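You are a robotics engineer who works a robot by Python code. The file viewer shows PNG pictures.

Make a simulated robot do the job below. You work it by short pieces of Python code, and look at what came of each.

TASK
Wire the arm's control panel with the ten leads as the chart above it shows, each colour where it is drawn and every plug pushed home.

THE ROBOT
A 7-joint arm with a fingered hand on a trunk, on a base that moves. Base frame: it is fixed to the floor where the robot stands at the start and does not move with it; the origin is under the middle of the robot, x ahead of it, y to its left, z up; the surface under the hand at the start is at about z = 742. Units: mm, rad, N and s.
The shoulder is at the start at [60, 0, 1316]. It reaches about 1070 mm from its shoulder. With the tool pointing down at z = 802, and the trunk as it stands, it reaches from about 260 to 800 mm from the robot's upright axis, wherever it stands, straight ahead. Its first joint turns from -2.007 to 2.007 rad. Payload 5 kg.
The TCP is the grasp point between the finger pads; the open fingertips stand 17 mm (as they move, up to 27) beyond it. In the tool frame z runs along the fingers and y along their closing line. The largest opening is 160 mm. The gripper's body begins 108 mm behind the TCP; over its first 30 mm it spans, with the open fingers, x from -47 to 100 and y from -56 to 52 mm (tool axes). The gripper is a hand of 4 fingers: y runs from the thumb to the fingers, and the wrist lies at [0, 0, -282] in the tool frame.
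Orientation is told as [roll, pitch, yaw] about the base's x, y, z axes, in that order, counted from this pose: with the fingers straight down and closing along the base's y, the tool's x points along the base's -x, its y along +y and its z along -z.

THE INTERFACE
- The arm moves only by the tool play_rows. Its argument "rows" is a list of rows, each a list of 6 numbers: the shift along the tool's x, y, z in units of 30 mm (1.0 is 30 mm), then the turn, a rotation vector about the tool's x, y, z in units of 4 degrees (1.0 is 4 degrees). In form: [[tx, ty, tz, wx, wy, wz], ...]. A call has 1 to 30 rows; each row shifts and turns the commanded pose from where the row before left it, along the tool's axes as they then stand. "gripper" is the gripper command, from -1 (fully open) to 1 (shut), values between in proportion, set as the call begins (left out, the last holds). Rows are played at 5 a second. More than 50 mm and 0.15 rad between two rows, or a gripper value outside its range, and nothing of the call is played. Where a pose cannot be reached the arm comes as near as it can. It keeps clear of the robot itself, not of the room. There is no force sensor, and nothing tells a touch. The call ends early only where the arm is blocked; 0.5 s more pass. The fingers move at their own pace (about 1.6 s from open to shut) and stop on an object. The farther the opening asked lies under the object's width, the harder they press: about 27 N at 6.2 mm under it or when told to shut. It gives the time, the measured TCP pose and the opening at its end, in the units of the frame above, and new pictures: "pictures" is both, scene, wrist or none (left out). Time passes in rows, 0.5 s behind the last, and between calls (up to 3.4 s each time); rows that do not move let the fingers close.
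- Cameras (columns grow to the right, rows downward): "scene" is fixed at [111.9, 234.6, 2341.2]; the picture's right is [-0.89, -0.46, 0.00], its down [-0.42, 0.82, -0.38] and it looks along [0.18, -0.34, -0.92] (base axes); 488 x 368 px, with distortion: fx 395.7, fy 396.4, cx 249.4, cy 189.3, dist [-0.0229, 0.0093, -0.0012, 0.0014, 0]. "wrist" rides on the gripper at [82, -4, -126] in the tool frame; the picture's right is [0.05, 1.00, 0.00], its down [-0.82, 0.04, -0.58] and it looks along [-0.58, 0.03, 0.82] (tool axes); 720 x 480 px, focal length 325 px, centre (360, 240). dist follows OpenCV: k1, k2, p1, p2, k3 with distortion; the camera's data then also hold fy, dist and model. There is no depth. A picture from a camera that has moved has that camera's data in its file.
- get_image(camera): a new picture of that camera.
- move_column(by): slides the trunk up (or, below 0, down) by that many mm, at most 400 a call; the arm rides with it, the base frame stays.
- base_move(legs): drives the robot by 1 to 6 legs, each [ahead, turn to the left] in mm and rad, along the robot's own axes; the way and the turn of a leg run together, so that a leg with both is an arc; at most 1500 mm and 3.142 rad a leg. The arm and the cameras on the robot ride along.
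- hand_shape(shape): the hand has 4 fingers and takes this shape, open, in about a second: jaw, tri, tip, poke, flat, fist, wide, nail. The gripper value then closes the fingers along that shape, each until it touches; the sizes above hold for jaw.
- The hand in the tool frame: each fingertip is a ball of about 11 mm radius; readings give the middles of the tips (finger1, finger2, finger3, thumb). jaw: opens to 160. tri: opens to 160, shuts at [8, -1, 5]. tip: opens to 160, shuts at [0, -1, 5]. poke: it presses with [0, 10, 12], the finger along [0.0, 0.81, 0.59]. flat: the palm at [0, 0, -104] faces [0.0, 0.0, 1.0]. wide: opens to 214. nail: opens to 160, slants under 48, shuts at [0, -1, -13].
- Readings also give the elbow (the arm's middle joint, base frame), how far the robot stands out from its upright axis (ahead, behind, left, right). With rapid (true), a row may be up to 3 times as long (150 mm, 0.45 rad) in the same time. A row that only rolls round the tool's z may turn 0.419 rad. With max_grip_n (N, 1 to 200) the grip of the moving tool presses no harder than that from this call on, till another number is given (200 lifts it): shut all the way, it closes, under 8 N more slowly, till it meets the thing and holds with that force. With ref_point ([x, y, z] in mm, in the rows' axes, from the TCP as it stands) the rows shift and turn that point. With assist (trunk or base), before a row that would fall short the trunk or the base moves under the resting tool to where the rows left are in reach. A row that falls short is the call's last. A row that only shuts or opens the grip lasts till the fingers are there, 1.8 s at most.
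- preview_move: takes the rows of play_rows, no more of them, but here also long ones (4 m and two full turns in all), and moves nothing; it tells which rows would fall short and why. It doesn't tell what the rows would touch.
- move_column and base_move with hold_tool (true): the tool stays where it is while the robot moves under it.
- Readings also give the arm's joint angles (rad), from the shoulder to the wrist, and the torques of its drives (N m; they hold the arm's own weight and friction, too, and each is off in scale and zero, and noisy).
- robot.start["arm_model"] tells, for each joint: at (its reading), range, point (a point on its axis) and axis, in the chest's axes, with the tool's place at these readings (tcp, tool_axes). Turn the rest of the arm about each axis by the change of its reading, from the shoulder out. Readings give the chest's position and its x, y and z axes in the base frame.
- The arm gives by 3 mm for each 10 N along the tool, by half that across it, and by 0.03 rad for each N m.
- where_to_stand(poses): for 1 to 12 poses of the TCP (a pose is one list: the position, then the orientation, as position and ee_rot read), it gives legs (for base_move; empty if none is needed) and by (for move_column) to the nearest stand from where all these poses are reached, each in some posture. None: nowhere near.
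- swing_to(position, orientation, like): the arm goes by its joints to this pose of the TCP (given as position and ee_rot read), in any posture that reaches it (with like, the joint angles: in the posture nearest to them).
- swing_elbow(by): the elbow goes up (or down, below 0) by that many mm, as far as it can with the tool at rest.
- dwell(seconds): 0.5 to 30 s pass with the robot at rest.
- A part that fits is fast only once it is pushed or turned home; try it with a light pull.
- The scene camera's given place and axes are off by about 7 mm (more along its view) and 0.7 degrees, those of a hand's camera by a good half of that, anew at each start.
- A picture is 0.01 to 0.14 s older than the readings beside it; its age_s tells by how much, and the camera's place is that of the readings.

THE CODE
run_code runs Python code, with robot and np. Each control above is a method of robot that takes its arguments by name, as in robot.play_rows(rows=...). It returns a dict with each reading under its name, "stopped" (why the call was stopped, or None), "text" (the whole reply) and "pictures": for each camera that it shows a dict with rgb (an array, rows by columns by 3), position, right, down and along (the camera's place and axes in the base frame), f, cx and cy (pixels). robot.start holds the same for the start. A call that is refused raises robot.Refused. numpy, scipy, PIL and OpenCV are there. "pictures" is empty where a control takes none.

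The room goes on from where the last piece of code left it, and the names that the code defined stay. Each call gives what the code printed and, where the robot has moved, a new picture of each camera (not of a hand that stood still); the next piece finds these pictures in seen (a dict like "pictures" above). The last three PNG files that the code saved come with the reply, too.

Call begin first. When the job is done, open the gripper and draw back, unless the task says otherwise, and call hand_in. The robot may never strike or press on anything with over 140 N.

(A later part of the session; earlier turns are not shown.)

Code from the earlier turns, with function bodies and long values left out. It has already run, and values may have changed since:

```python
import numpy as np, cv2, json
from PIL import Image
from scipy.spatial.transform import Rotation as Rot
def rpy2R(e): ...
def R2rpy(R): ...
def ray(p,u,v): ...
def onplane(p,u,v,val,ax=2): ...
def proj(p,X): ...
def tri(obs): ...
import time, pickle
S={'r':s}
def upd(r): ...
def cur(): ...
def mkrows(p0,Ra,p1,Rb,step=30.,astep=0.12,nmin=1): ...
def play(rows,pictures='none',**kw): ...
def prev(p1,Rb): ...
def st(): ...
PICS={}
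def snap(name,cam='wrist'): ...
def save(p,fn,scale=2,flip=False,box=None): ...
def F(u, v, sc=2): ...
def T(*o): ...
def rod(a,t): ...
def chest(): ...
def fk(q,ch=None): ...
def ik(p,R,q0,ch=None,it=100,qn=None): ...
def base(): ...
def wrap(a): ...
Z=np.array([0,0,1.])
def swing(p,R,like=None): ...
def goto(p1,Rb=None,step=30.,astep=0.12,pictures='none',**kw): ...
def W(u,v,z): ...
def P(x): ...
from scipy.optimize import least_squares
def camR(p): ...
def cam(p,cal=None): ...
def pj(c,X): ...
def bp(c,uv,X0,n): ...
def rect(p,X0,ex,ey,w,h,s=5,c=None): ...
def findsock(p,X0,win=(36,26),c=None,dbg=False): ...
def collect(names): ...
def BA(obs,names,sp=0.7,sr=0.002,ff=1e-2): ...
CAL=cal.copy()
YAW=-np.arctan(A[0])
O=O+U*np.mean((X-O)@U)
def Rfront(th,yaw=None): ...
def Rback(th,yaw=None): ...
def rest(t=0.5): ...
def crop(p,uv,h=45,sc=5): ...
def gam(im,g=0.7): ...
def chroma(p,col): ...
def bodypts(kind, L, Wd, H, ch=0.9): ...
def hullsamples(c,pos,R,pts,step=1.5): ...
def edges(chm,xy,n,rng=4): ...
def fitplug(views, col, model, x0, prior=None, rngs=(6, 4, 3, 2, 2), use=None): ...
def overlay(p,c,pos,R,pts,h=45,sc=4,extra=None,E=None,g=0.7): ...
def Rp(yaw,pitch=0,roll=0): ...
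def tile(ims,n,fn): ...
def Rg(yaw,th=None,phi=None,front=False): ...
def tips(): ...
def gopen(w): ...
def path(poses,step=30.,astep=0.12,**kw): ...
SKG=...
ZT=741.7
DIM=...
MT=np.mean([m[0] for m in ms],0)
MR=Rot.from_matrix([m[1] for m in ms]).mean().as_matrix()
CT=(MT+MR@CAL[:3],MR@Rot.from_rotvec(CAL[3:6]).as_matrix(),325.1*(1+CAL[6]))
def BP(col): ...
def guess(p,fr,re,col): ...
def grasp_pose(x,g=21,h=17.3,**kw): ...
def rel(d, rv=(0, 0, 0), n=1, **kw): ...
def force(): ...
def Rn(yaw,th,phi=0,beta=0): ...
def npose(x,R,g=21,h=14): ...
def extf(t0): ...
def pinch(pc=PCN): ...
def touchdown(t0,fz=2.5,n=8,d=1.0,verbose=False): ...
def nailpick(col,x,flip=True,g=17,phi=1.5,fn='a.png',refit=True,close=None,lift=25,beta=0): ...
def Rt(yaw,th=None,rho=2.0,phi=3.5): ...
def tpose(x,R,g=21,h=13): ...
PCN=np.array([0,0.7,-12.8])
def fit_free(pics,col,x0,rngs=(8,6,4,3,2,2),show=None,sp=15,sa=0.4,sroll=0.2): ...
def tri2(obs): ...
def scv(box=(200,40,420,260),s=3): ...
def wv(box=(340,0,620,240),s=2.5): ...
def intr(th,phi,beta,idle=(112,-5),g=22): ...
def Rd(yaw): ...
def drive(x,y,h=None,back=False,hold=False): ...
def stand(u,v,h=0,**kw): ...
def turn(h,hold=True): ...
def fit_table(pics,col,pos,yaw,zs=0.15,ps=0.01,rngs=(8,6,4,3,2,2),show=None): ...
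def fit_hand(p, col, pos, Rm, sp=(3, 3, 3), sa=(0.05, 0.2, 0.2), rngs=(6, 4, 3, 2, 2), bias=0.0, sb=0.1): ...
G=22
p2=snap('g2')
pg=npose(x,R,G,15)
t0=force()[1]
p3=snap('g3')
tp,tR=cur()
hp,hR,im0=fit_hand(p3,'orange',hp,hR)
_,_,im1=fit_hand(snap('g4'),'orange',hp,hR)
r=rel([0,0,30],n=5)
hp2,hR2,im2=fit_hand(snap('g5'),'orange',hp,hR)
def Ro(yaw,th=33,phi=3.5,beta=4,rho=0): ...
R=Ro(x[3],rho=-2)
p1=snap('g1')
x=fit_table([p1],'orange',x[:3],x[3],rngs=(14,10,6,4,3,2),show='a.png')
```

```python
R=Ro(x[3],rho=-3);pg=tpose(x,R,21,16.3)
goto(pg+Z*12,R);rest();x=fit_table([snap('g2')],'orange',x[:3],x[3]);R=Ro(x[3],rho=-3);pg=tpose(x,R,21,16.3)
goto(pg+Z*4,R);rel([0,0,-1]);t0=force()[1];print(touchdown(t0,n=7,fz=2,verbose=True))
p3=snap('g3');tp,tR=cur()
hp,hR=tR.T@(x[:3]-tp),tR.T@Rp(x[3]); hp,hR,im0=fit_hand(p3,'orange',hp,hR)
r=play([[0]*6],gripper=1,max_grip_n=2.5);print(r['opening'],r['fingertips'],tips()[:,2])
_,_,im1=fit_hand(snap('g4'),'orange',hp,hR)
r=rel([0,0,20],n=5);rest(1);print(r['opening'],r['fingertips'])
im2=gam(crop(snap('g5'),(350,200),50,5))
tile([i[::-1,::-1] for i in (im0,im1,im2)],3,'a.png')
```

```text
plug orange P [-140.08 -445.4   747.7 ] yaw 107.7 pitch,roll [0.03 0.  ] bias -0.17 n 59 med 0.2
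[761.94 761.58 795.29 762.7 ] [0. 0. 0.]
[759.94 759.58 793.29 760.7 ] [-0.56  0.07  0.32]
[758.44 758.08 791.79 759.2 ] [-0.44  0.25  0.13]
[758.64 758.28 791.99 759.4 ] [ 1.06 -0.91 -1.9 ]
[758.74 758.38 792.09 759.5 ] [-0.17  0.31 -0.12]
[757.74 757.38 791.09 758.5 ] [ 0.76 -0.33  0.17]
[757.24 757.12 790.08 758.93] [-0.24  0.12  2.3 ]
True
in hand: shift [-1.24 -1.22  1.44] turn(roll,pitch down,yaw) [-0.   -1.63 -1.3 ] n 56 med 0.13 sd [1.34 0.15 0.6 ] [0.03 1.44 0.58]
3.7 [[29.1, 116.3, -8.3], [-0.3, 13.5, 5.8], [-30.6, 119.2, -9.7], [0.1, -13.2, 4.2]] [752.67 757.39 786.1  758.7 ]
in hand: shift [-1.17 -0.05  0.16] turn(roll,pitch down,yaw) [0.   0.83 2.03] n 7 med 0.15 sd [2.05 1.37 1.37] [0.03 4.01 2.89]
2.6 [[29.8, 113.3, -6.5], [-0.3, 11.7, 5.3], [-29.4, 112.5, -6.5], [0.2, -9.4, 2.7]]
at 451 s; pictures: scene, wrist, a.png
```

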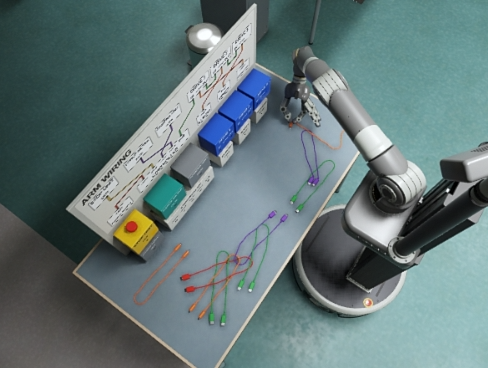

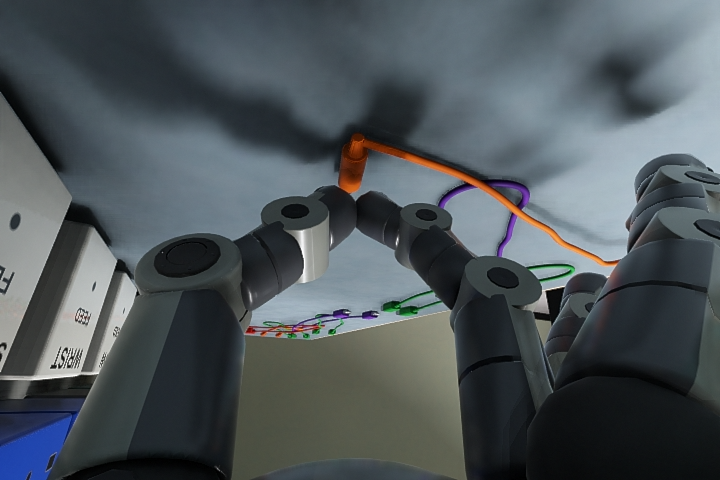

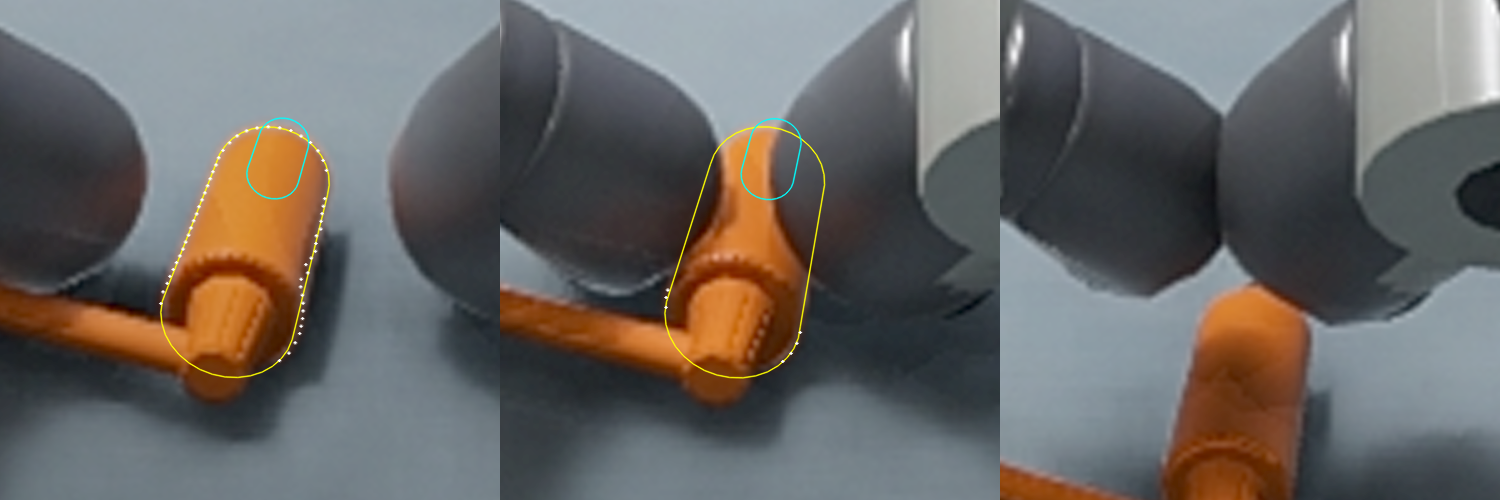

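```python
play([[0]*6],gripper=gopen(24),max_grip_n=200)
goto(W(-200,-400,900),Rn(YAW+np.radians(107),0))
upd(robot.hand_shape(shape='wide'));play([[0]*6],gripper=-1)
def spin(p,y0,y1,th=0):
    n=int(np.ceil(abs(y1-y0)/80)); p0=cur()[0]
    return path([(p0+(p-p0)*(i+1)/n,Rn(YAW+np.radians(y0+(y1-y0)*(i+1)/n),th*(i+1)/n)) for i in range(n)],astep=0.14)
spin(W(-220,-380,900),107,360);st()
R=Rn(YAW,np.radians(35))
for i,(v,z) in enumerate([(-390,795),(-390,925),(-240,925),(-240,795),(-90,795),(-90,925),(60,925),(60,795),(200,795),(200,925),(340,925),(340,795)]):
    goto(W(-65,v,z),R);rest();snap('m%d'%i);st()
tile([cv2.resize(PICS['m%d'%i]['rgb'][::-1,::-1],(480,320),interpolation=cv2.INTER_AREA) for i in range(12)],3,'a.png')
```

```text
pos [320.7, -629.7, 899.2] rot [-0.009, 0.0, -0.123] open 213.4 q [0.541, 0.48, 0.26, 2.115, -0.408, 0.661, -1.859] t 462.8
pos [472.7, -658.7, 795.9] rot [0.006, -0.612, -0.142] open 213.4 q [0.545, 0.848, 0.222, 2.059, -0.173, -0.375, -1.634] t 465.1
pos [473.3, -657.3, 924.9] rot [0.0, -0.609, -0.128] open 213.4 q [0.682, 0.555, 0.391, 2.121, -0.337, -0.082, -1.593] t 467.2
pos [490.7, -510.3, 923.3] rot [0.0, -0.609, -0.128] open 213.4 q [0.035, 0.482, 0.033, 2.204, 0.106, -0.176, -1.606] t 469.5
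pos [494.3, -511.5, 795.4] rot [0.005, -0.613, -0.131] open 213.4 q [0.04, 0.81, 0.037, 2.133, 0.147, -0.478, -1.499] t 471.5
pos [510.9, -360.2, 793.8] rot [-0.004, -0.611, -0.135] open 213.4 q [-0.41, 0.834, -0.073, 2.058, 0.583, -0.415, -1.585] t 473.7
pos [515.1, -361.4, 924.2] rot [0.001, -0.613, -0.131] open 213.4 q [-0.637, 0.545, -0.342, 2.121, 0.6, -0.098, -1.742] t 475.8
pos [529.4, -212.4, 926.5] rot [0.001, -0.613, -0.131] open 213.4 q [-1.232, 0.791, -0.78, 1.911, 0.745, 0.192, -1.621] t 478.3
pos [531.7, -214.2, 795.1] rot [0.001, -0.613, -0.131] open 213.4 q [-0.963, 0.967, -0.426, 1.843, 0.798, -0.122, -1.531] t 480.3
pos [550.0, -73.7, 793.8] rot [-0.006, -0.605, -0.129] open 213.4 q [-1.363, 1.283, -0.853, 1.496, 0.813, 0.375, -1.346] t 482.2
pos [549.0, -74.8, 925.6] rot [0.003, -0.617, -0.128] open 213.4 q [-1.447, 1.086, -0.998, 1.576, 0.679, 0.541, -1.4] t 484.2
pos [566.4, 65.6, 924.3] rot [-0.003, -0.612, -0.132] open 213.4 q [-1.407, 1.339, -1.119, 1.037, 0.503, 0.935, -1.145] t 486.2
pos [570.9, 64.9, 794.4] rot [0.001, -0.605, -0.129] open 213.4 q [-1.36, 1.517, -1.066, 0.955, 0.581, 0.808, -1.038] t 488.2
at 488 s; pictures: scene, wrist, a.png
```

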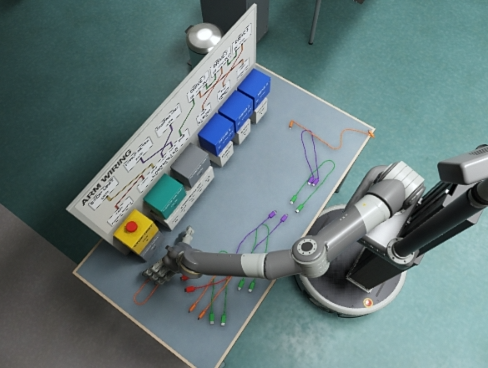

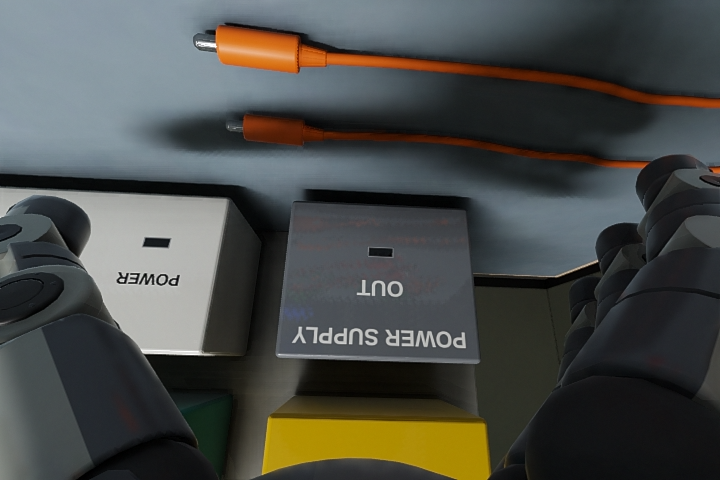

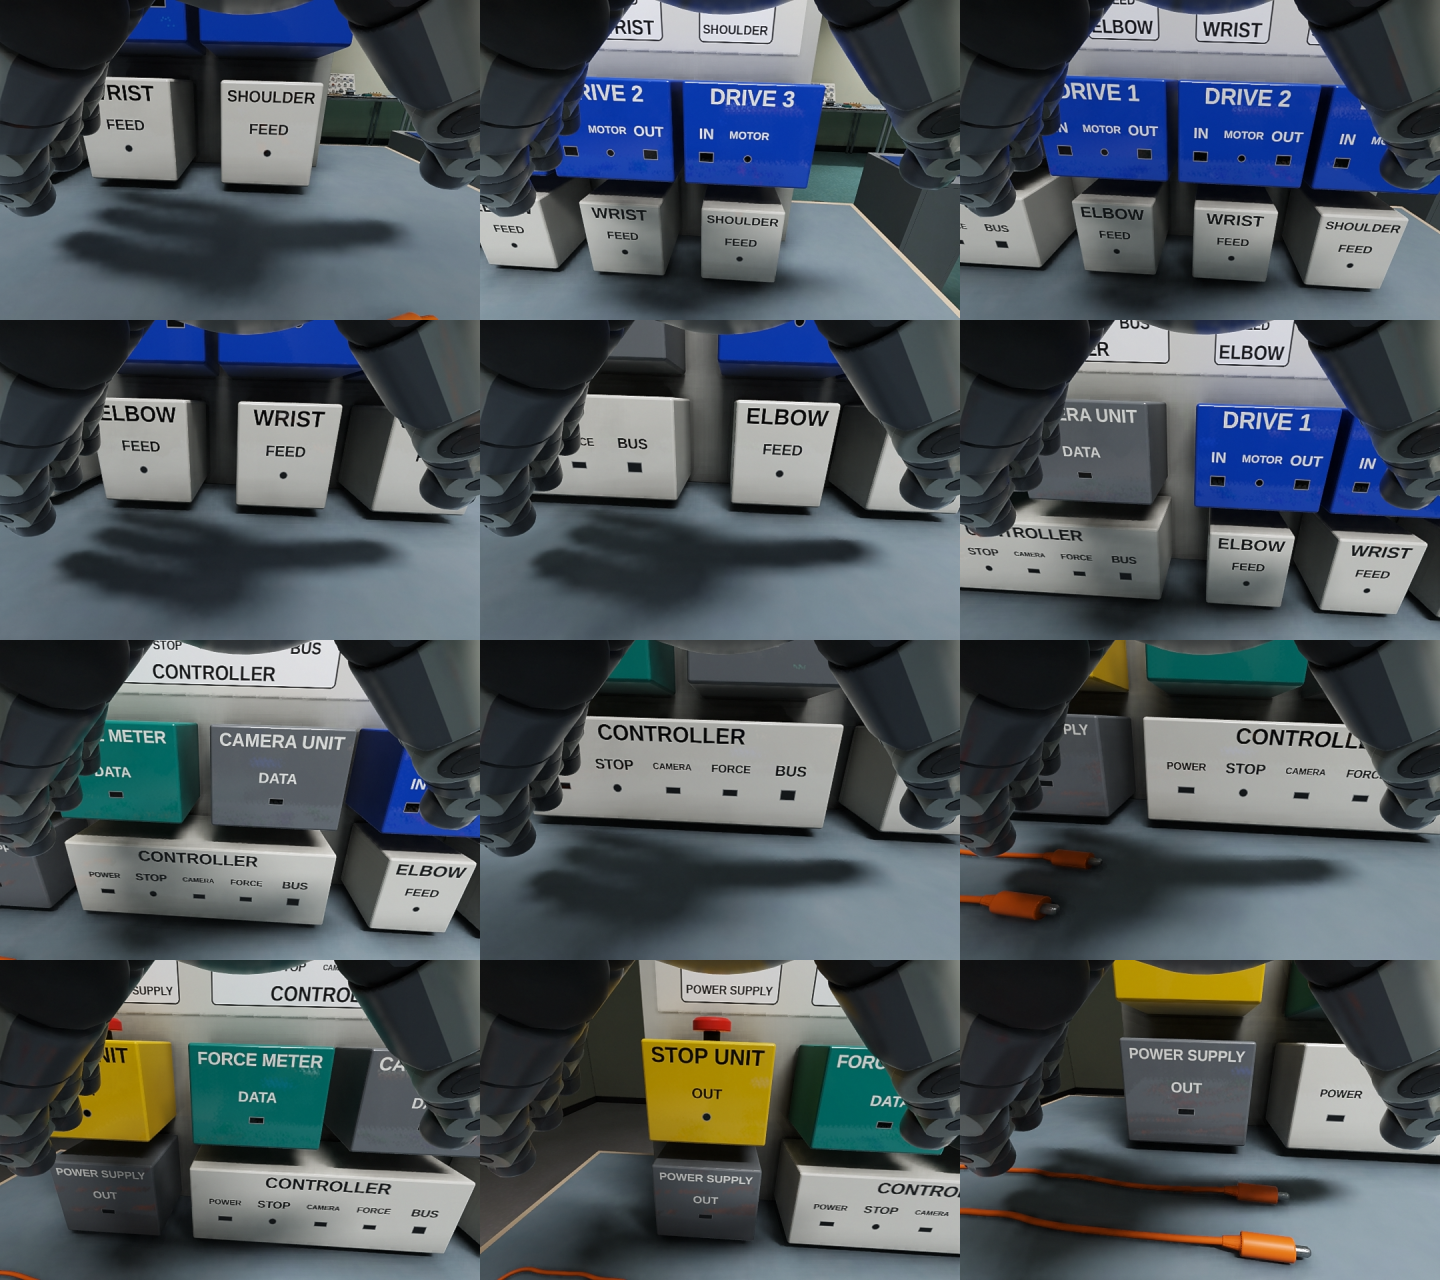

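```python
mn=['m%d'%i for i in range(12)]
names=['c1','c2']+['k%d'%i for i in range(11)]+['s3','s5','s6']+mn
obs=collect(names);print(len(obs))
def BA2(obs,names):
    ni={n:i for i,n in enumerate(names)}; G_={k:np.array([0,v,z]) for k,(v,z) in SKG.items()}
    def res(x):
        cal,pp,dp=x[:7],x[7:11],x[11:].reshape(-1,6); cs={}
        y=YAW+pp[3]; Rw=Rot.from_euler('z',y).as_matrix()
        for n in names:
            c=cam(PICS[n],cal); d=dp[ni[n]]; cs[n]=(c[0]+d[:3],Rot.from_rotvec(d[3:]).as_matrix()@c[1],c[2])
        r=np.array([pj(cs[n],O+pp[:3]+Rw@G_[k])-uv for n,k,uv,_ in obs]).ravel()/0.12
        return np.r_[r,(dp[:,:3]/.6).ravel(),(dp[:,3:]/.0013).ravel(),cal[6]/1e-3,cal[:3]/5,cal[3:6]/0.01]
    o=least_squares(res,np.r_[CAL,np.zeros(4+6*len(names))],loss='cauchy',f_scale=2,x_scale='jac');return o
o=BA2(obs,names);rs=o.fun[:2*len(obs)].reshape(-1,2)*.12
print(o.x[:7]*[1,1,1,1e3,1e3,1e3,1e3],CAL*[1,1,1,1e3,1e3,1e3,1e3],o.x[7:11]*[1,1,1,1e3],np.median(np.abs(rs)),(np.abs(rs).max(1)>.5).sum())
dp=o.x[11:].reshape(-1,6)
for n,d in zip(names,dp): print(n,d[:3],d[3:]*1e3,sum(ob[0]==n for ob in obs))
```

```text
201
[ 2.86  2.38  5.03 -2.32  2.09 -2.16 -0.4 ] [ 3.21  2.44  4.92 -2.09  1.59 -3.06 -0.53] [ 0.16  0.14 -0.27 -0.77] 0.022626882842743612 4
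c1 [-0.11  0.36 -1.1 ] [-0.51  0.74  0.62] 5
c2 [-0.12 -2.38 -0.15] [ 2.43 -0.57 -0.07] 12
k0 [-1.63  0.11 -0.47] [0.75 0.9  0.71] 10
k1 [ 0.9   0.49 -0.04] [ 0.3  -0.09  1.09] 11
k2 [ 0.58 -0.26 -0.67] [-0.1   0.15  0.4 ] 3
k3 [-0.09 -0.46  0.07] [-0.49  1.26  0.18] 11
k4 [ 0.12  0.68 -0.31] [ 0.62  0.23 -0.13] 12
k5 [ 0.23 -0.29 -0.59] [-0.92  0.37 -1.53] 8
k6 [0.29 0.01 0.34] [ 0.37 -0.02  1.64] 9
k7 [-0.37 -0.08  0.61] [ 0.03  0.06 -1.53] 7
k8 [ 0.28  1.06 -0.12] [-1.36 -0.09  0.9 ] 9
k9 [ 0.65 -0.58  0.13] [ 0.57 -1.13 -0.83] 6
k10 [ 0.16 -0.25  1.46] [0.15 0.01 1.55] 8
s3 [ 0.19 -1.43 -0.22] [ 0.42  0.82 -1.49] 7
s5 [-0.06  0.62 -0.22] [ 2.56  0.32 -0.05] 4
s6 [-0.73 -0.19  0.32] [ 1.23  0.02 -0.51] 8
m0 [ 0.29  0.87 -0.25] [0.32 0.12 0.45] 2
m1 [ 0.12  0.43 -0.31] [0.06 1.24 0.97] 8
m2 [-0.21  0.47 -0.19] [-0.79  0.37 -0.98] 11
m3 [-0.11  0.3   0.89] [-0.29 -0.47  0.48] 2
m4 [ 0.16 -0.47 -0.7 ] [-0.26  0.48 -0.23] 3
m5 [ 0.61 -0.68 -0.73] [ 0.84  0.86 -0.6 ] 11
m6 [-0.34 -0.2  -0.04] [ 0.86 -0.44  0.08] 8
m7 [-0.89 -1.3   0.58] [-0.86 -0.2  -0.8 ] 5
m8 [-1.21 -0.27  1.36] [ 0.26 -0.44  0.28] 5
m9 [-0.96  0.2   0.18] [-0.95 -0.96  0.25] 8
m10 [0.14 0.59 1.27] [ 0.39 -0.1  -0.92] 6
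m11 [0.27 0.15 0.72] [-0.22 -0.56  0.28] 2
at 488 s; pictures: none, as the robot has not moved
```

```python
CAL=o.x[:7].copy(); O=O+o.x[7:10]*[1,1,0]; DZ=o.x[9]; YAW=YAW+o.x[10]
U=np.array([np.cos(YAW),np.sin(YAW),0]);V=np.array([-np.sin(YAW),np.cos(YAW),0])
SK={k:W(0,v,z+DZ) for k,(v,z) in SKG.items()}
CT=(MT+MR@CAL[:3],MR@Rot.from_rotvec(CAL[3:6]).as_matrix(),325.1*(1+CAL[6]))
REF={}
for n,d in zip(names,dp):
    c=cam(PICS[n]); REF[n]=(c[0]+d[:3],Rot.from_rotvec(d[3:]).as_matrix()@c[1],c[2])
MS=3.;MV0,MZ0=450.,1000.;MW,MH=int(950*MS),int(260*MS)
mv=MV0-np.arange(MW)/MS; mz=MZ0-np.arange(MH)/MS
GX=O+mv[None,:,None]*V+mz[:,None,None]*Z
wm=np.zeros((480,720),np.uint8)
cv2.fillPoly(wm,[np.array([(0,0),(719,0),(719,145),(630,150),(560,270),(520,400),(480,450),(230,450),(190,380),(100,260),(100,190),(0,185)])],1)
def gray(im): return im.astype(np.float32)@np.array([.35,.5,.15],np.float32)
def build(ns):
    best=np.zeros((MH,MW));M=np.zeros((MH,MW),np.float32)
    for n in ns:
        c=REF[n]; m=pj(c,GX).astype(np.float32); g=cv2.remap(gray(PICS[n]['rgb']),m[...,0],m[...,1],cv2.INTER_CUBIC)
        ok=cv2.remap(wm,m[...,0],m[...,1],cv2.INTER_NEAREST)>0; D=GX-c[0]; dist=np.linalg.norm(D,axis=2)
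        sc=ok*((D@U)/dist)/dist*(D@c[1][:,2]>20)
        upd_=sc>best; M[upd_]=g[upd_];best[upd_]=sc[upd_]
    return M
MOS=build(mn)
Image.fromarray(np.clip(np.vstack([MOS[:,:MW//2],MOS[:,MW//2:]]),0,255).astype(np.uint8)).save('a.png')
```

```text
at 488 s; pictures: a.png
```

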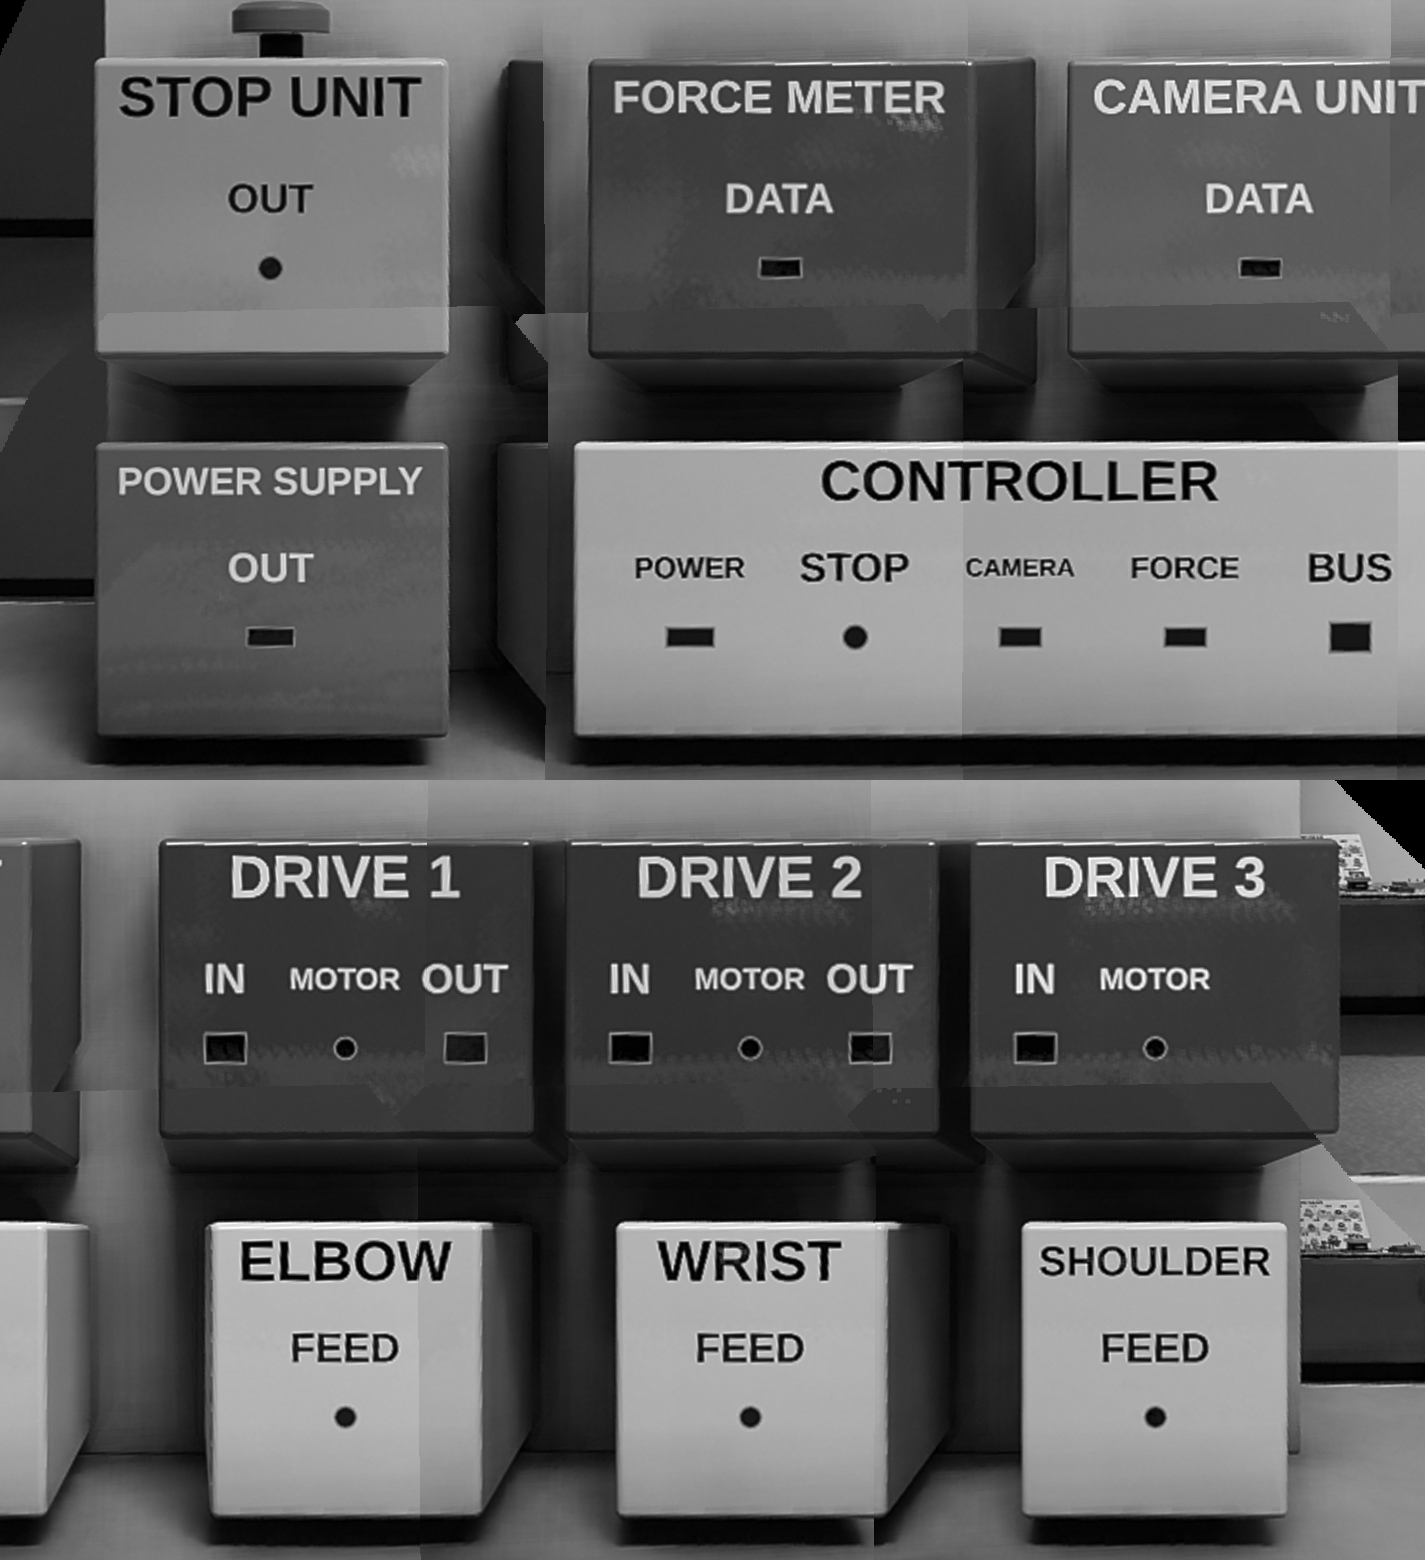

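```python
BOX=[(301,419,754,852),(-38,258,754,852),(-184,-96,754,852),(-319,-231,754,852),(-454,-366,754,852),(301,419,881,980),(127,253,881,980),(-33,93,881,980),(-202,-78,881,980),(-337,-213,881,980),(-472,-348,881,980)]
def rectg(g,c,X0,w,h,s=3):
    a=(np.arange(int(w*s))-(int(w*s)-1)/2)/s; b=(np.arange(int(h*s))-(int(h*s)-1)/2)/s
    m=pj(c,X0-a[None,:,None]*V-b[:,None,None]*Z).astype(np.float32)
    return cv2.remap(g,m[...,0],m[...,1],cv2.INTER_CUBIC),m
GR={n:gray(PICS[n]['rgb']) for n in mn}
PAT=[]
def addpat(v,z,w,h,minstd=12):
    X0=W(0,v,z); best=None
    for n in mn:
        c=REF[n]; D=X0-c[0]
        if D@c[1][:,2]<20: continue
        t,m=rectg(GR[n],c,X0,w,h)
        if (cv2.remap(wm,m[...,0],m[...,1],cv2.INTER_NEAREST)>0).all():
            sc=(D@U)/(D@D)
            if best is None or sc>best[0]: best=(sc,t)
    if best is None: return
    t=best[1]; gx=np.abs(np.diff(t,axis=1)).mean(); gy=np.abs(np.diff(t,axis=0)).mean()
    if t.std()>minstd and min(gx,gy)>minstd/8: PAT.append((X0,w,h,cv2.GaussianBlur(t,(0,0),1.0)))
for v0,v1,z0,z1 in BOX:
    for z,h in ((z0+(57 if z0<800 else 53),14),(z0+(85.5 if z0<800 else 86.5),17)):
        for v in np.arange(v0+11,v1-10,8.): addpat(v,z,14,h,20)
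for k,(v,z) in SKG.items(): addpat(v,z,22 if k in('psu','pw','cc','cf','bus','force','camd') or k[-1] in 'io' else 13,14,5)
print(len(PAT))
def locate(p,c0=None,sp=1.0,sr=0.0015,srch=5,verbose=False):
    c0=cam(p) if c0 is None else c0; g=gray(p['rgb']); c=c0
    for it,sr_ in enumerate((srch,2.5)):
        ob=[]
        for X0,w,h,t in PAT:
            D=X0-c[0]
            if D@c[1][:,2]<30 or np.linalg.norm(D)>420: continue
            q=pj(c,X0)
            if not(10<q[0]<710 and 10<q[1]<470): continue
            im,m=rectg(g,c,X0,w+2*sr_,h+2*sr_)
            r=cv2.matchTemplate(cv2.GaussianBlur(im,(0,0),0.8),t,cv2.TM_CCOEFF_NORMED); j,i=np.unravel_index(r.argmax(),r.shape)
            if r[j,i]<0.88 or i in(0,r.shape[1]-1) or j in(0,r.shape[0]-1): continue
            di=.5*(r[j,i-1]-r[j,i+1])/(r[j,i-1]-2*r[j,i]+r[j,i+1]); dj=.5*(r[j-1,i]-r[j+1,i])/(r[j-1,i]-2*r[j,i]+r[j+1,i])
            a=(i+di-(r.shape[1]-1)/2)/3; b=(j+dj-(r.shape[0]-1)/2)/3
            ob.append((X0,pj(c,X0-a*V-b*Z)))
        if len(ob)<2: 
            print('locate: few patches',len(ob)); return c0,0
        Xs=np.array([o_[0] for o_ in ob]);qs=np.array([o_[1] for o_ in ob])
        mk=lambda d:(c0[0]+d[:3],Rot.from_rotvec(d[3:]).as_matrix()@c0[1],c0[2])
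        o_=least_squares(lambda d:np.r_[(pj(mk(d),Xs)-qs).ravel()/.2,d[:3]/sp,d[3:]/sr],np.zeros(6),loss='soft_l1',f_scale=1.5,x_scale=[1,1,1,.003,.003,.003])
        c=mk(o_.x)
    if verbose: print('locate n',len(ob),'d',o_.x[:3],o_.x[3:]*1e3,'med',np.median(np.abs(o_.fun[:-6]))*.2)
    return c,len(ob)
t_=time.time()
for n in ['t','k3','k7','m0','m11','g5']:
    c,k=locate(PICS[n],verbose=True)
    if n in REF: print('   vs BA',c[0]-REF[n][0])
print(time.time()-t_)
```

```text
244
locate n 36 d [0.58 0.01 0.07] [1.75 0.42 0.22] med 0.05560119382693074
locate n 69 d [-0.29 -0.43  0.26] [-0.35  1.96  0.25] med 0.059001288521955075
   vs BA [-0.2   0.03  0.2 ]
locate n 67 d [-0.77  0.17  0.24] [-0.59 -1.43 -2.13] med 0.062106346925915545
   vs BA [-0.4   0.25 -0.37]
locate n 26 d [ 0.05  0.85 -0.34] [ 0.   -0.38  0.88] med 0.0335586434808306
   vs BA [-0.24 -0.02 -0.09]
locate n 25 d [0.17 0.36 0.76] [-0.6  -0.39 -0.79] med 0.03293938903031801
   vs BA [-0.1   0.21  0.04]
locate n 9 d [ 0.42 -0.33  0.65] [-1.49 -0.21  1.87] med 0.07440549193569268
0.567772626876831
at 488 s; pictures: none, as the robot has not moved
```

```python
goto(W(-120,200,860),Rn(YAW,np.radians(18)))
upd(robot.hand_shape(shape='nail'));play([[0]*6],gripper=gopen(23))
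goto(W(-100,-410,860),Rn(YAW,np.radians(18)));goto(W(-55,-410,790),Rd(YAW));rest();st()
def meas():
    c,k=locate(snap('z')); return P(c[0]+c[1]@(CT[1].T@(np.array([0,0,-4])-CT[0]))),c
m0,c=meas();print(m0,P(cur()[0]))
for d in [V*.5,V*.5,V*.5,-V*.5,-V*.5,-V*.5,Z*.5,Z*.5,Z*.5,-Z*.5,-Z*.5,-Z*.5,U*1,U*1,U*1,-U*3,0*U]:
    rel(d); m,c=meas(); print(P(O+d),m-m0,P(cur()[0]))
```

```text
pos [478.7, -678.2, 790.4] rot [0.055, -0.312, 0.008] open 22.9 q [0.433, 0.871, 0.08, 1.763, 0.414, 0.351, -2.663] t 500.4
[ -57.82 -408.24  794.37] [ -56.73 -408.72  790.4 ]
[0.  0.5 0. ] [ 0.12 -0.05 -0.1 ] [ -56.75 -408.62  790.4 ]
[0.  0.5 0. ] [-0.33  0.53 -0.39] [ -56.14 -408.64  791.4 ]
[0.  0.5 0. ] [ 0.32  1.33 -0.21] [ -55.48 -409.05  791.  ]
[-0.  -0.5  0. ] [ 0.01  1.   -0.69] [ -56.66 -408.5   792.2 ]
[-0.  -0.5  0. ] [ 0.37  0.42 -0.5 ] [ -55.4  -409.65  791.  ]
[-0.  -0.5  0. ] [ 0.46  0.09 -0.74] [ -55.4  -409.65  791.  ]
[0.  0.  0.5] [ 0.45  0.13 -0.71] [ -55.3  -409.64  791.  ]
[0.  0.  0.5] [ 0.65  0.05 -0.06] [ -55.68 -410.59  791.3 ]
[0.  0.  0.5] [0.71 0.01 0.79] [ -55.82 -409.5   792.8 ]
[ 0.   0.  -0.5] [0.65 0.02 1.05] [ -55.92 -409.52  792.8 ]
[ 0.   0.  -0.5] [0.56 0.12 0.17] [ -55.68 -409.08  791.6 ]
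[ 0.   0.  -0.5] [ 0.64  0.08 -0.1 ] [ -55.56 -409.17  791.8 ]
[1. 0. 0.] [ 1.04 -0.27  0.1 ] [ -55.25 -410.03  790.2 ]
[1. 0. 0.] [ 1.63 -0.6  -0.23] [ -55.1  -409.61  790.2 ]
[1. 0. 0.] [ 2.82 -0.48 -0.48] [ -51.86 -409.69  791.1 ]
[-3.  0.  0.] [ 0.62 -0.46 -0.59] [ -55.43 -410.96  790.6 ]
[0. 0. 0.] [ 0.6  -0.72 -0.41] [ -55.54 -410.88  790.6 ]
at 507 s; pictures: scene, wrist
```

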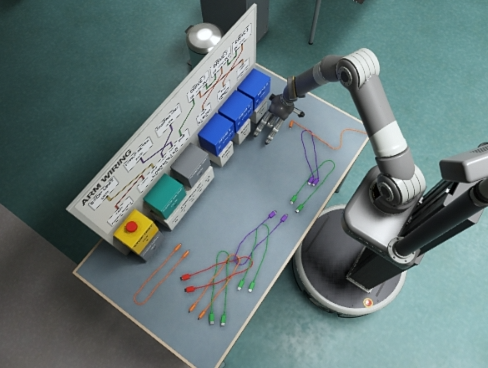

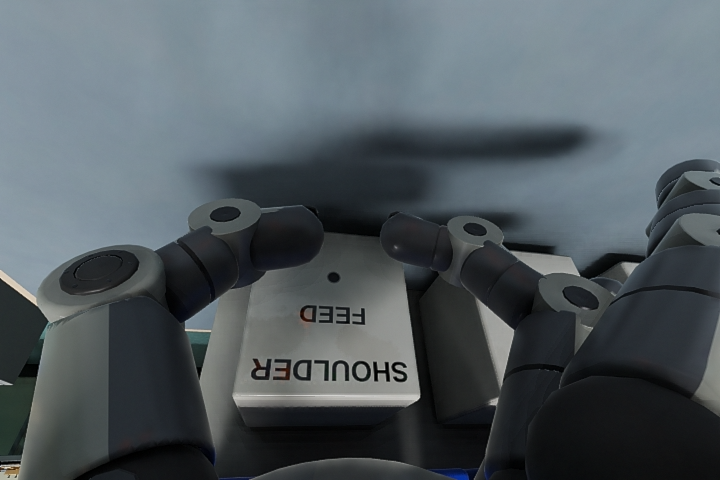

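```python
NB=0.
HS={'yaw':0.}
def hyaw():
    R=cur()[1]; y=R[:,1]; return np.degrees(wrap(np.arctan2(y[1],y[0])-np.pi/2-YAW))
def wsum():
    q=S['r']['joint angles']; return q[4]+q[6]
def turnto(p,Rf,yaw_deg,dirn=None,step=25,astep=0.13):
    # go to p with orientation Rf(yaw); pick the way round that keeps the wrist in range
    y0=hyaw(); d=np.degrees(wrap(np.radians(yaw_deg-y0)))
    b=base(); a0=np.arctan2(*(cur()[0][:2]-b[:2])[::-1]); a1=np.arctan2(*(np.array(p)[:2]-b[:2])[::-1])
    s_end=wsum()+wrap(a1-a0)*1.0
    if dirn is None: d=min([d,d-360,d+360],key=lambda d:abs(s_end-np.radians(d))+0.15*abs(np.radians(d)))
    elif d*dirn<0: d+=360*dirn
    n=int(max(1,np.ceil(abs(d)/80))); p0=cur()[0]; R0_=cur()[1]
    Rl0=Rot.from_euler('z',-np.radians(y0)-YAW).as_matrix()@R0_; Rl1=Rot.from_euler('z',-np.radians(yaw_deg)-YAW).as_matrix()@Rf(YAW+np.radians(yaw_deg))
    rv=Rot.from_matrix(Rl0.T@Rl1).as_rotvec()
    poses=[(p0+(p-p0)*(i+1)/n,Rot.from_euler('z',YAW+np.radians(y0+d*(i+1)/n)).as_matrix()@Rl0@Rot.from_rotvec(rv*(i+1)/n).as_matrix()) for i in range(n)]
    return path(poses,step=step,astep=astep)
def deg(yaw): return np.degrees(wrap(yaw-YAW))
H={}
def dpick(col,x,g=22,F_=3.5,fn='a.png',lift=30,Rf=None,hover=True,fz=2):
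    Rf=Rd if Rf is None else Rf; wd=DIM[col][2]
    play([[0]*6],gripper=gopen(wd+11),max_grip_n=200)
    if hover:
        goto(npose(x,Rf(x[3]),g)+Z*45,Rf(x[3]));rest();x=fit_table([snap('d0')],col,x[:3],x[3],rngs=(12,8,6,4,3,2))
    goto(npose(x,Rf(x[3]),g)+Z*16,Rf(x[3]));rest();x=fit_table([snap('d1')],col,x[:3],x[3],rngs=(6,4,3,2))
    R=Rf(x[3]);pg=npose(x,R,g,15)
    goto(pg+Z*4,R);rel([0,0,-1]);t0=force()[1];rel([0,0,-1.5]);ok=touchdown(t0,n=6,fz=fz);print('down',ok,tips()[:,2],extf(t0))
    p3=snap('d2');x=fit_table([p3],col,x[:3],x[3],rngs=(4,3,2));tp,tR=cur()
    c=cam(p3); hp=CT[0]+CT[1]@c[1].T@(x[:3]-c[0]); hR=CT[1]@c[1].T@Rp(x[3])
    im0=overlay(p3,CT,hp,hR,BP(col),h=50,sc=5); print('grip point behind front',-(hR.T@(PCN-hp)))
    r=play([[0]*6],gripper=1,max_grip_n=F_)
    r=rel([0,0,lift],n=5);print('held',r['opening'],r['fingertips'])
    H.update(col=col,hp0=hp,hR0=hR,hp=hp,hR=hR)
    im1=inhand(snap('d3'))
    tile([i[::-1,::-1] for i in (im0,im1)],2,fn)
def inhand(p,**kw):
    kw=dict(sp=(0.7,3,3),**kw) if 'sp' not in kw else kw
    H['hp'],H['hR'],im=fit_hand(p,H['col'],H['hp'],H['hR'],bias=-0.17,**kw)
    print('   since pick: shift',H['hR0'].T@(H['hp']-H['hp0']),'turn',np.degrees(Rot.from_matrix(H['hR0'].T@H['hR']).as_rotvec()))
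    return im
goto(W(-140,-440,850),Rd(YAW))
turnto(npose(x,Rd(x[3]),22)+Z*70,Rd,deg(x[3]));st()
dpick('orange',x)
```

```text
pos [394.8, -721.3, 813.9] rot [0.064, -0.315, 1.741] open 23.1 q [-0.206, 1.532, -1.309, 1.431, 0.785, 2.002, 0.96] t 516.9
plug orange P [-137.23 -445.23  747.7 ] yaw 108.5 pitch,roll [ 0.04 -0.  ] bias -0.2 n 76 med 0.16
plug orange P [-136.82 -447.06  747.7 ] yaw 108.4 pitch,roll [0.03 0.  ] bias -0.4 n 75 med 0.13
down True [755.46 754.21 771.   754.21] [-0.85  1.7   3.27]
plug orange P [-136.75 -445.39  747.7 ] yaw 108.4 pitch,roll [ 0.02 -0.  ] bias -0.17 n 71 med 0.17
grip point behind front [23.21 -1.56 -6.95]
held 3.2 [[29.7, 109.0, -2.7], [0.0, 8.7, -11.9], [-29.9, 110.5, -3.7], [0.3, -18.8, -13.9]]
in hand: shift [-0.02 -3.43 -3.28] turn(roll,pitch down,yaw) [-0.   -0.44  0.95] n 6 med 0.09 sd [0.35 0.38 0.55] [0.03 5.77 5.79]
   since pick: shift [-0.02 -3.43 -3.28] turn [-0.   -0.44  0.95]
at 526 s; pictures: scene, wrist, a.png
```

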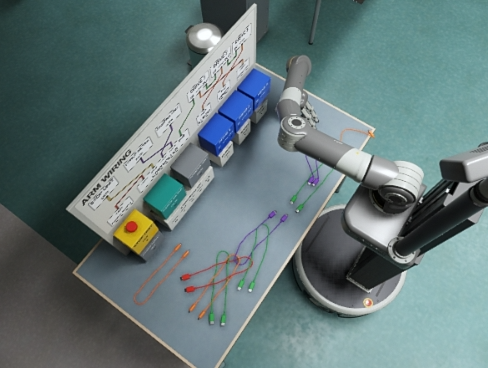

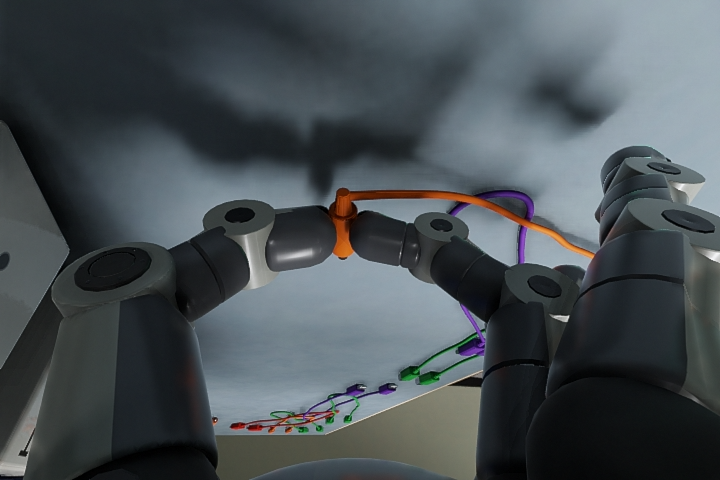

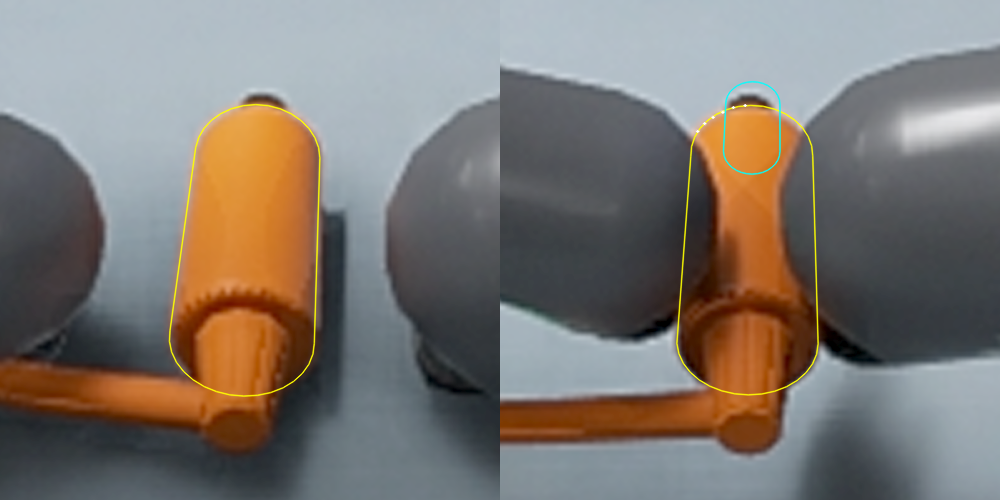

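```python
def ringp(x,r,n=24):
    t=np.linspace(0,2*np.pi,n,endpoint=False); return np.c_[np.full(n,x),r*np.cos(t),r*np.sin(t)]
REL=np.vstack([ringp(-28,3.7),ringp(-37.6,2.8),ringp(-38,2.4)])
def tippts(col):
    d=DIM[col]; L=d[4]
    if d[0]=='cyl':
        r=2.75 if col=='orange' else 3.2; return np.vstack([ringp(0,r),ringp(L-1.5,r),ringp(L,r-1.2)])
    w,h={'green':(12,8.2),'purple':(12.3,4.8),'red':(14.2,4.8)}[col]
    return np.array([(x,sy*(w/2-c),sz*(h/2-c)) for x,c in((0,0),(L-1.5,0),(L,1.2)) for sy in(1,-1) for sz in(1,-1)])
def fit_hand(p,col,pos,Rm,sp=(0.7,3,3),sa=(0.05,0.15,0.1),rngs=(8,6,4,3,2,2),bias=-0.17,ft=None):
    d=DIM[col]; pos=np.array(pos,float); sa=np.array(sa,float); sp=np.array(sp,float)
    if d[0]=='cyl': sa[0]=1e-3
    B=bodypts(d[0],d[1]+bias,d[2]+bias,d[3]+bias); gp=np.array([-20.,0,0])
    def model(x):
        Rr=Rm@Rot.from_rotvec(x[3:6]).as_matrix(); return pos+Rm@(x[:3]+gp)-Rr@gp,Rr
    ft=np.array(S['r']['fingertips'] if ft is None else ft)[[1,3]]+[0,.7,0]; fq=pj(CT,ft); fr=np.array([11.,12.8])/np.linalg.norm(ft-CT[0],axis=1)*325
    x=np.zeros(6); ch=chroma(p,col)
    for rng in rngs:
        po,Ro=model(x); D=[]; hull=cv2.convexHull(pj(CT,po+B@Ro.T).astype(np.float32)); hr=cv2.convexHull(pj(CT,po+REL@Ro.T).astype(np.float32))
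        for pts,other in ((B,hr),(REL,hull)):
            a,b,t,n,xy=hullsamples(CT,po,Ro,pts,1.0) if d[0]=='box' and pts is B else hullsamples2(CT,po,Ro,pts)
            e,ok=edges(ch,xy,n,rng)
            ok&=np.array([cv2.pointPolygonTest(other,(float(q[0]),float(q[1])),True)<-1.0 for q in xy])
            for q,r in zip(fq,fr): ok&=np.linalg.norm(xy-q,axis=1)>r
            X=pts[a]*(1-t)+pts[b]*t
            D.append((X[ok],n[ok],e[ok]))
        X,n,e=[np.concatenate(k) for k in zip(*D)]
        def res(x):
            po,Ro=model(x); return np.r_[((pj(CT,po+X@Ro.T)-e)*n).sum(1)/0.5,x[:3]/sp,x[3:]/sa]
        o_=least_squares(res,x,loss='cauchy',f_scale=max(1,rng/2),x_scale=[1,1,1,.03,.03,.03]); x=o_.x
    po,Ro=model(x)
    H['fit']=dict(n=len(X),front=int((X[:,0]>-14).sum()),med=float(np.median(np.abs(o_.fun[:len(X)]))*.5) if len(X) else 9)
    im=overlay(p,CT,po,Ro,B,h=50,sc=5,extra=[po+tippts(col)@Ro.T,po+REL@Ro.T],E=e)
    return po,Ro,im
def hullsamples2(c,pos,R,pts,step=1.0):
    q=pj(c,pos+pts@R.T); idx=cv2.convexHull(q.astype(np.float32),returnPoints=False)[:,0]
    a=idx;b=np.roll(idx,-1); d=q[b]-q[a]; l=np.linalg.norm(d,axis=1)+1e-9; cs=np.r_[0,np.cumsum(l)]
    s_=np.arange(step/2,cs[-1],step); k=np.searchsorted(cs,s_)-1; t=((s_-cs[k])/l[k])[:,None]
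    n=np.c_[d[k,1],-d[k,0]]/l[k,None]; n*=np.sign(((q[a[k]]-q[idx].mean(0))*n).sum(1))[:,None]
    return a[k],b[k],t,n,q[a[k]]*(1-t)+q[b[k]]*t
def inhand(p,verbose=True,**kw):
    H['hp'],H['hR'],im=fit_hand(p,H['col'],H['hp'],H['hR'],**kw)
    gp=np.array([-20.,0,0])
    if verbose: print('   in hand: grip shift',H['hR0'].T@(H['hp']+H['hR']@gp-H['hp0'])-gp,'turn(roll,down,left)',np.degrees(Rot.from_matrix(H['hR0'].T@H['hR']).as_rotvec()),H['fit'])
    return im
H['hp'],H['hR']=H['hp0'],H['hR0']; ims=[inhand(PICS['d3'])]
rel([0,0,80],n=4)
turnto(W(-110,-410,830),Rd,0,step=15);st()
ims.append(inhand(snap('i0')))
goto(W(-60,-410,792),Rd(YAW),step=15);rest()
ims.append(inhand(snap('i1')))
tile([i[::-1,::-1] for i in ims],3,'a.png')
```

```text
in hand: grip shift [ 0.45 -3.75 -3.67] turn(roll,down,left) [-0.    0.11  1.  ] {'n': 79, 'front': 24, 'med': 0.1512233424488895}
STOPPED stopped in row 13: the arm was blocked; the commanded pose is now the measured one
clock: 530.4
position: [397.0, -740.7, 852.9]
ee_rot: [-0.073, -0.333, 3.0]
opening: 3.1
shape: nail
fingertips: [[29.7, 109.0, -2.7], [0.0, 8.7, -11.9], [-29.4, 108.5, -1.7], [0.3, -18.8, -13.9]]
joint angles: [-0.183, 1.333, -1.122, 1.306, 0.417, 1.77, 0.094]
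joint torques: [-1.02, -27.02, -9.42, -6.04, -0.2, 0.96, 0.11]
elbow: [294.7, -446.6, 1242.5]
joints allow a turn about the tool's z of: [3.665, -4.014]
trunk travel left (down, up): [-775.0, 215.0]
robot x, y, heading: [-146.2, -423.2, -0.129]
stands out: [734.0, 302.0, 345.0, 365.0]
chest position: [-145.9, -425.0, 1165.8]
chest axes: [[0.9911, -0.1333, 0.0002], [0.1333, 0.9911, 0.0015], [-0.0004, -0.0014, 1.0]]
stopped in row 13: the arm was blocked; the commanded pose is now the measured one
Traceback (most recent call last):
  File "code68", line 49, in <module>
    turnto(W(-110,-410,830),Rd,0,step=15);st()
    ~~~~~~^^^^^^^^^^^^^^^^^^^^^^^^^^^^^^^
  File "code67", line 19, in turnto
    return path(poses,step=step,astep=astep)
  File "code24", line 9, in path
    if r['stopped'] or 'short' in r['text']: print(r['text']); raise RuntimeError('short')
                                                               ^^^^^^^^^^^^^^^^^^^^^^^^^^^
RuntimeError: short
at 530 s; pictures: scene, wrist
```

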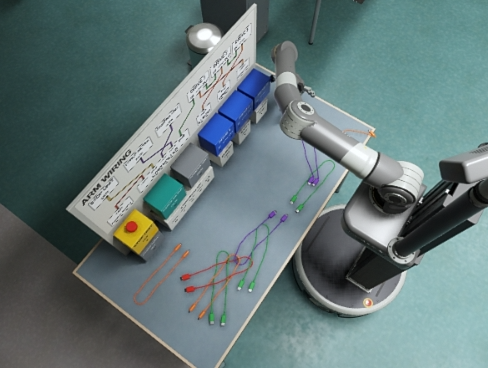

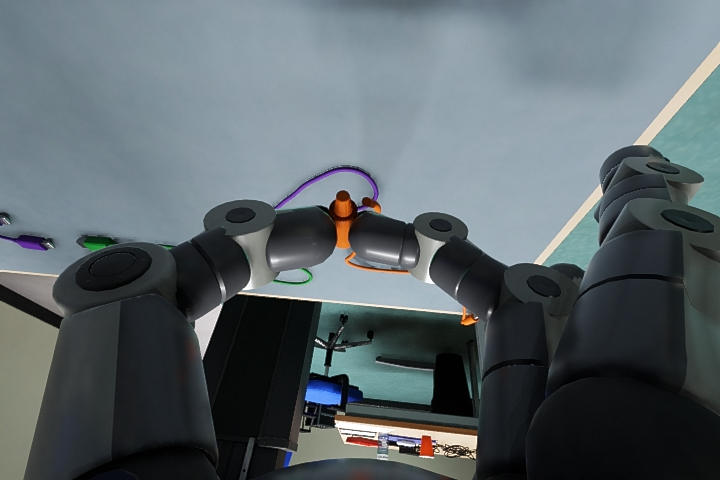

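```python
SPH=np.array([(88,-4,-130,28),(60,0,-135,25),(0,0,-140,48),(0,0,-190,52),(0,0,-240,52),(0,0,-282,62),(30,35,-110,20),(-28,35,-110,19),(0,-45,-110,25),
 (30,122,-12,12),(-30,122,-12,12),(30,95,4,12),(-30,95,4,12),(30,85,-55,15),(-30,85,-55,15),(0,-70,-45,19),(0,-45,-18,15),(0,60,-40,15),(0,0,-5,16)],float)
OBS=[((0,89),(v0,v1),(z0,z1)) for v0,v1,z0,z1 in BOX]+[((89,112),(-465,420),(742,1315)),((20,70),(340,380),(980,1005)),((-467,240),(-667,625),(700,741.7))]
OB=np.array(OBS,float)
def clearance(p,R,table=False):
    C=p+SPH[:,:3]@R.T-O; C=np.c_[C@U,C@V,C[:,2]]; ob=OB if table else OB[:-1]
    d=np.linalg.norm(np.maximum(np.maximum(ob[None,:,:,0]-C[:,None,:],C[:,None,:]-ob[None,:,:,1]),0),axis=2)-SPH[:,3:4]
    i,j=np.unravel_index(d.argmin(),d.shape); return d[i,j],i,j
CHK={'margin':8}
def play(rows,pictures='none',margin=None,**kw):
    margin=CHK['margin'] if margin is None else margin
    p,R=cur(); c0=clearance(p,R)[0]
    for k,rw in enumerate(rows):
        p=p+R@np.array(rw[:3])*30; R=R@Rot.from_rotvec(np.array(rw[3:])*np.radians(4)).as_matrix()
        c,i,j=clearance(p,R)
        if c<margin and c<c0-1.0: raise RuntimeError('clearance %.1f at row %d sphere %s obstacle %s'%(c,k,SPH[i],OBS[j]))
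    r=None
    for i in range(0,len(rows),30):
        r=upd(robot.play_rows(rows=[[float(v) for v in rw] for rw in rows[i:i+30]],pictures='none',**kw))
        if r['stopped']: print('STOPPED',r['stopped']);break
        if 'out of reach' in r['text']: break
    return r
def path(poses,step=30.,astep=0.12,**kw):
    p0,Ra=cur(); rows=[]
    for p,R in poses:
        rows+=mkrows(p0,Ra,p,R,step,astep); p0,Ra=np.array(p,float),R
    r=play(rows,**kw)
    p,R=cur(); e=np.linalg.norm(p-p0); a=Rot.from_matrix(R.T@Ra).magnitude()
    if r['stopped'] or e>8 or a>0.04:
        print('!! short',round(e,1),round(a,3),[l for l in r['text'].split('\n') if 'short' in l or 'block' in l]); st(); raise RuntimeError('short')
    return r
print(clearance(*cur()))
rel(-U*90,n=6)
turnto(W(-200,-410,840),Rd,0,step=15);st()
ims=[inhand(snap('i0'))]
goto(W(-60,-410,792),Rd(YAW),step=15);rest()
ims.append(inhand(snap('i1')))
tile([i[::-1,::-1] for i in ims],2,'a.png')
```

```text
(np.float64(-11.36409009894292), np.int64(0), np.int64(10))
pos [335.8, -660.9, 841.6] rot [0.059, -0.313, -0.127] open 2.2 q [0.803, 0.614, 0.367, 2.238, -0.007, 0.091, -2.154] t 538.5
   in hand: grip shift [-2.28 -3.4  -3.98] turn(roll,down,left) [-0.13 15.57  3.59] {'n': 59, 'front': 10, 'med': 0.13122471590499918}
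   in hand: grip shift [-4.72 -3.33 -2.12] turn(roll,down,left) [-0.39 16.03  1.81] {'n': 61, 'front': 12, 'med': 0.15305572255913352}
at 542 s; pictures: scene, wrist, a.png
```

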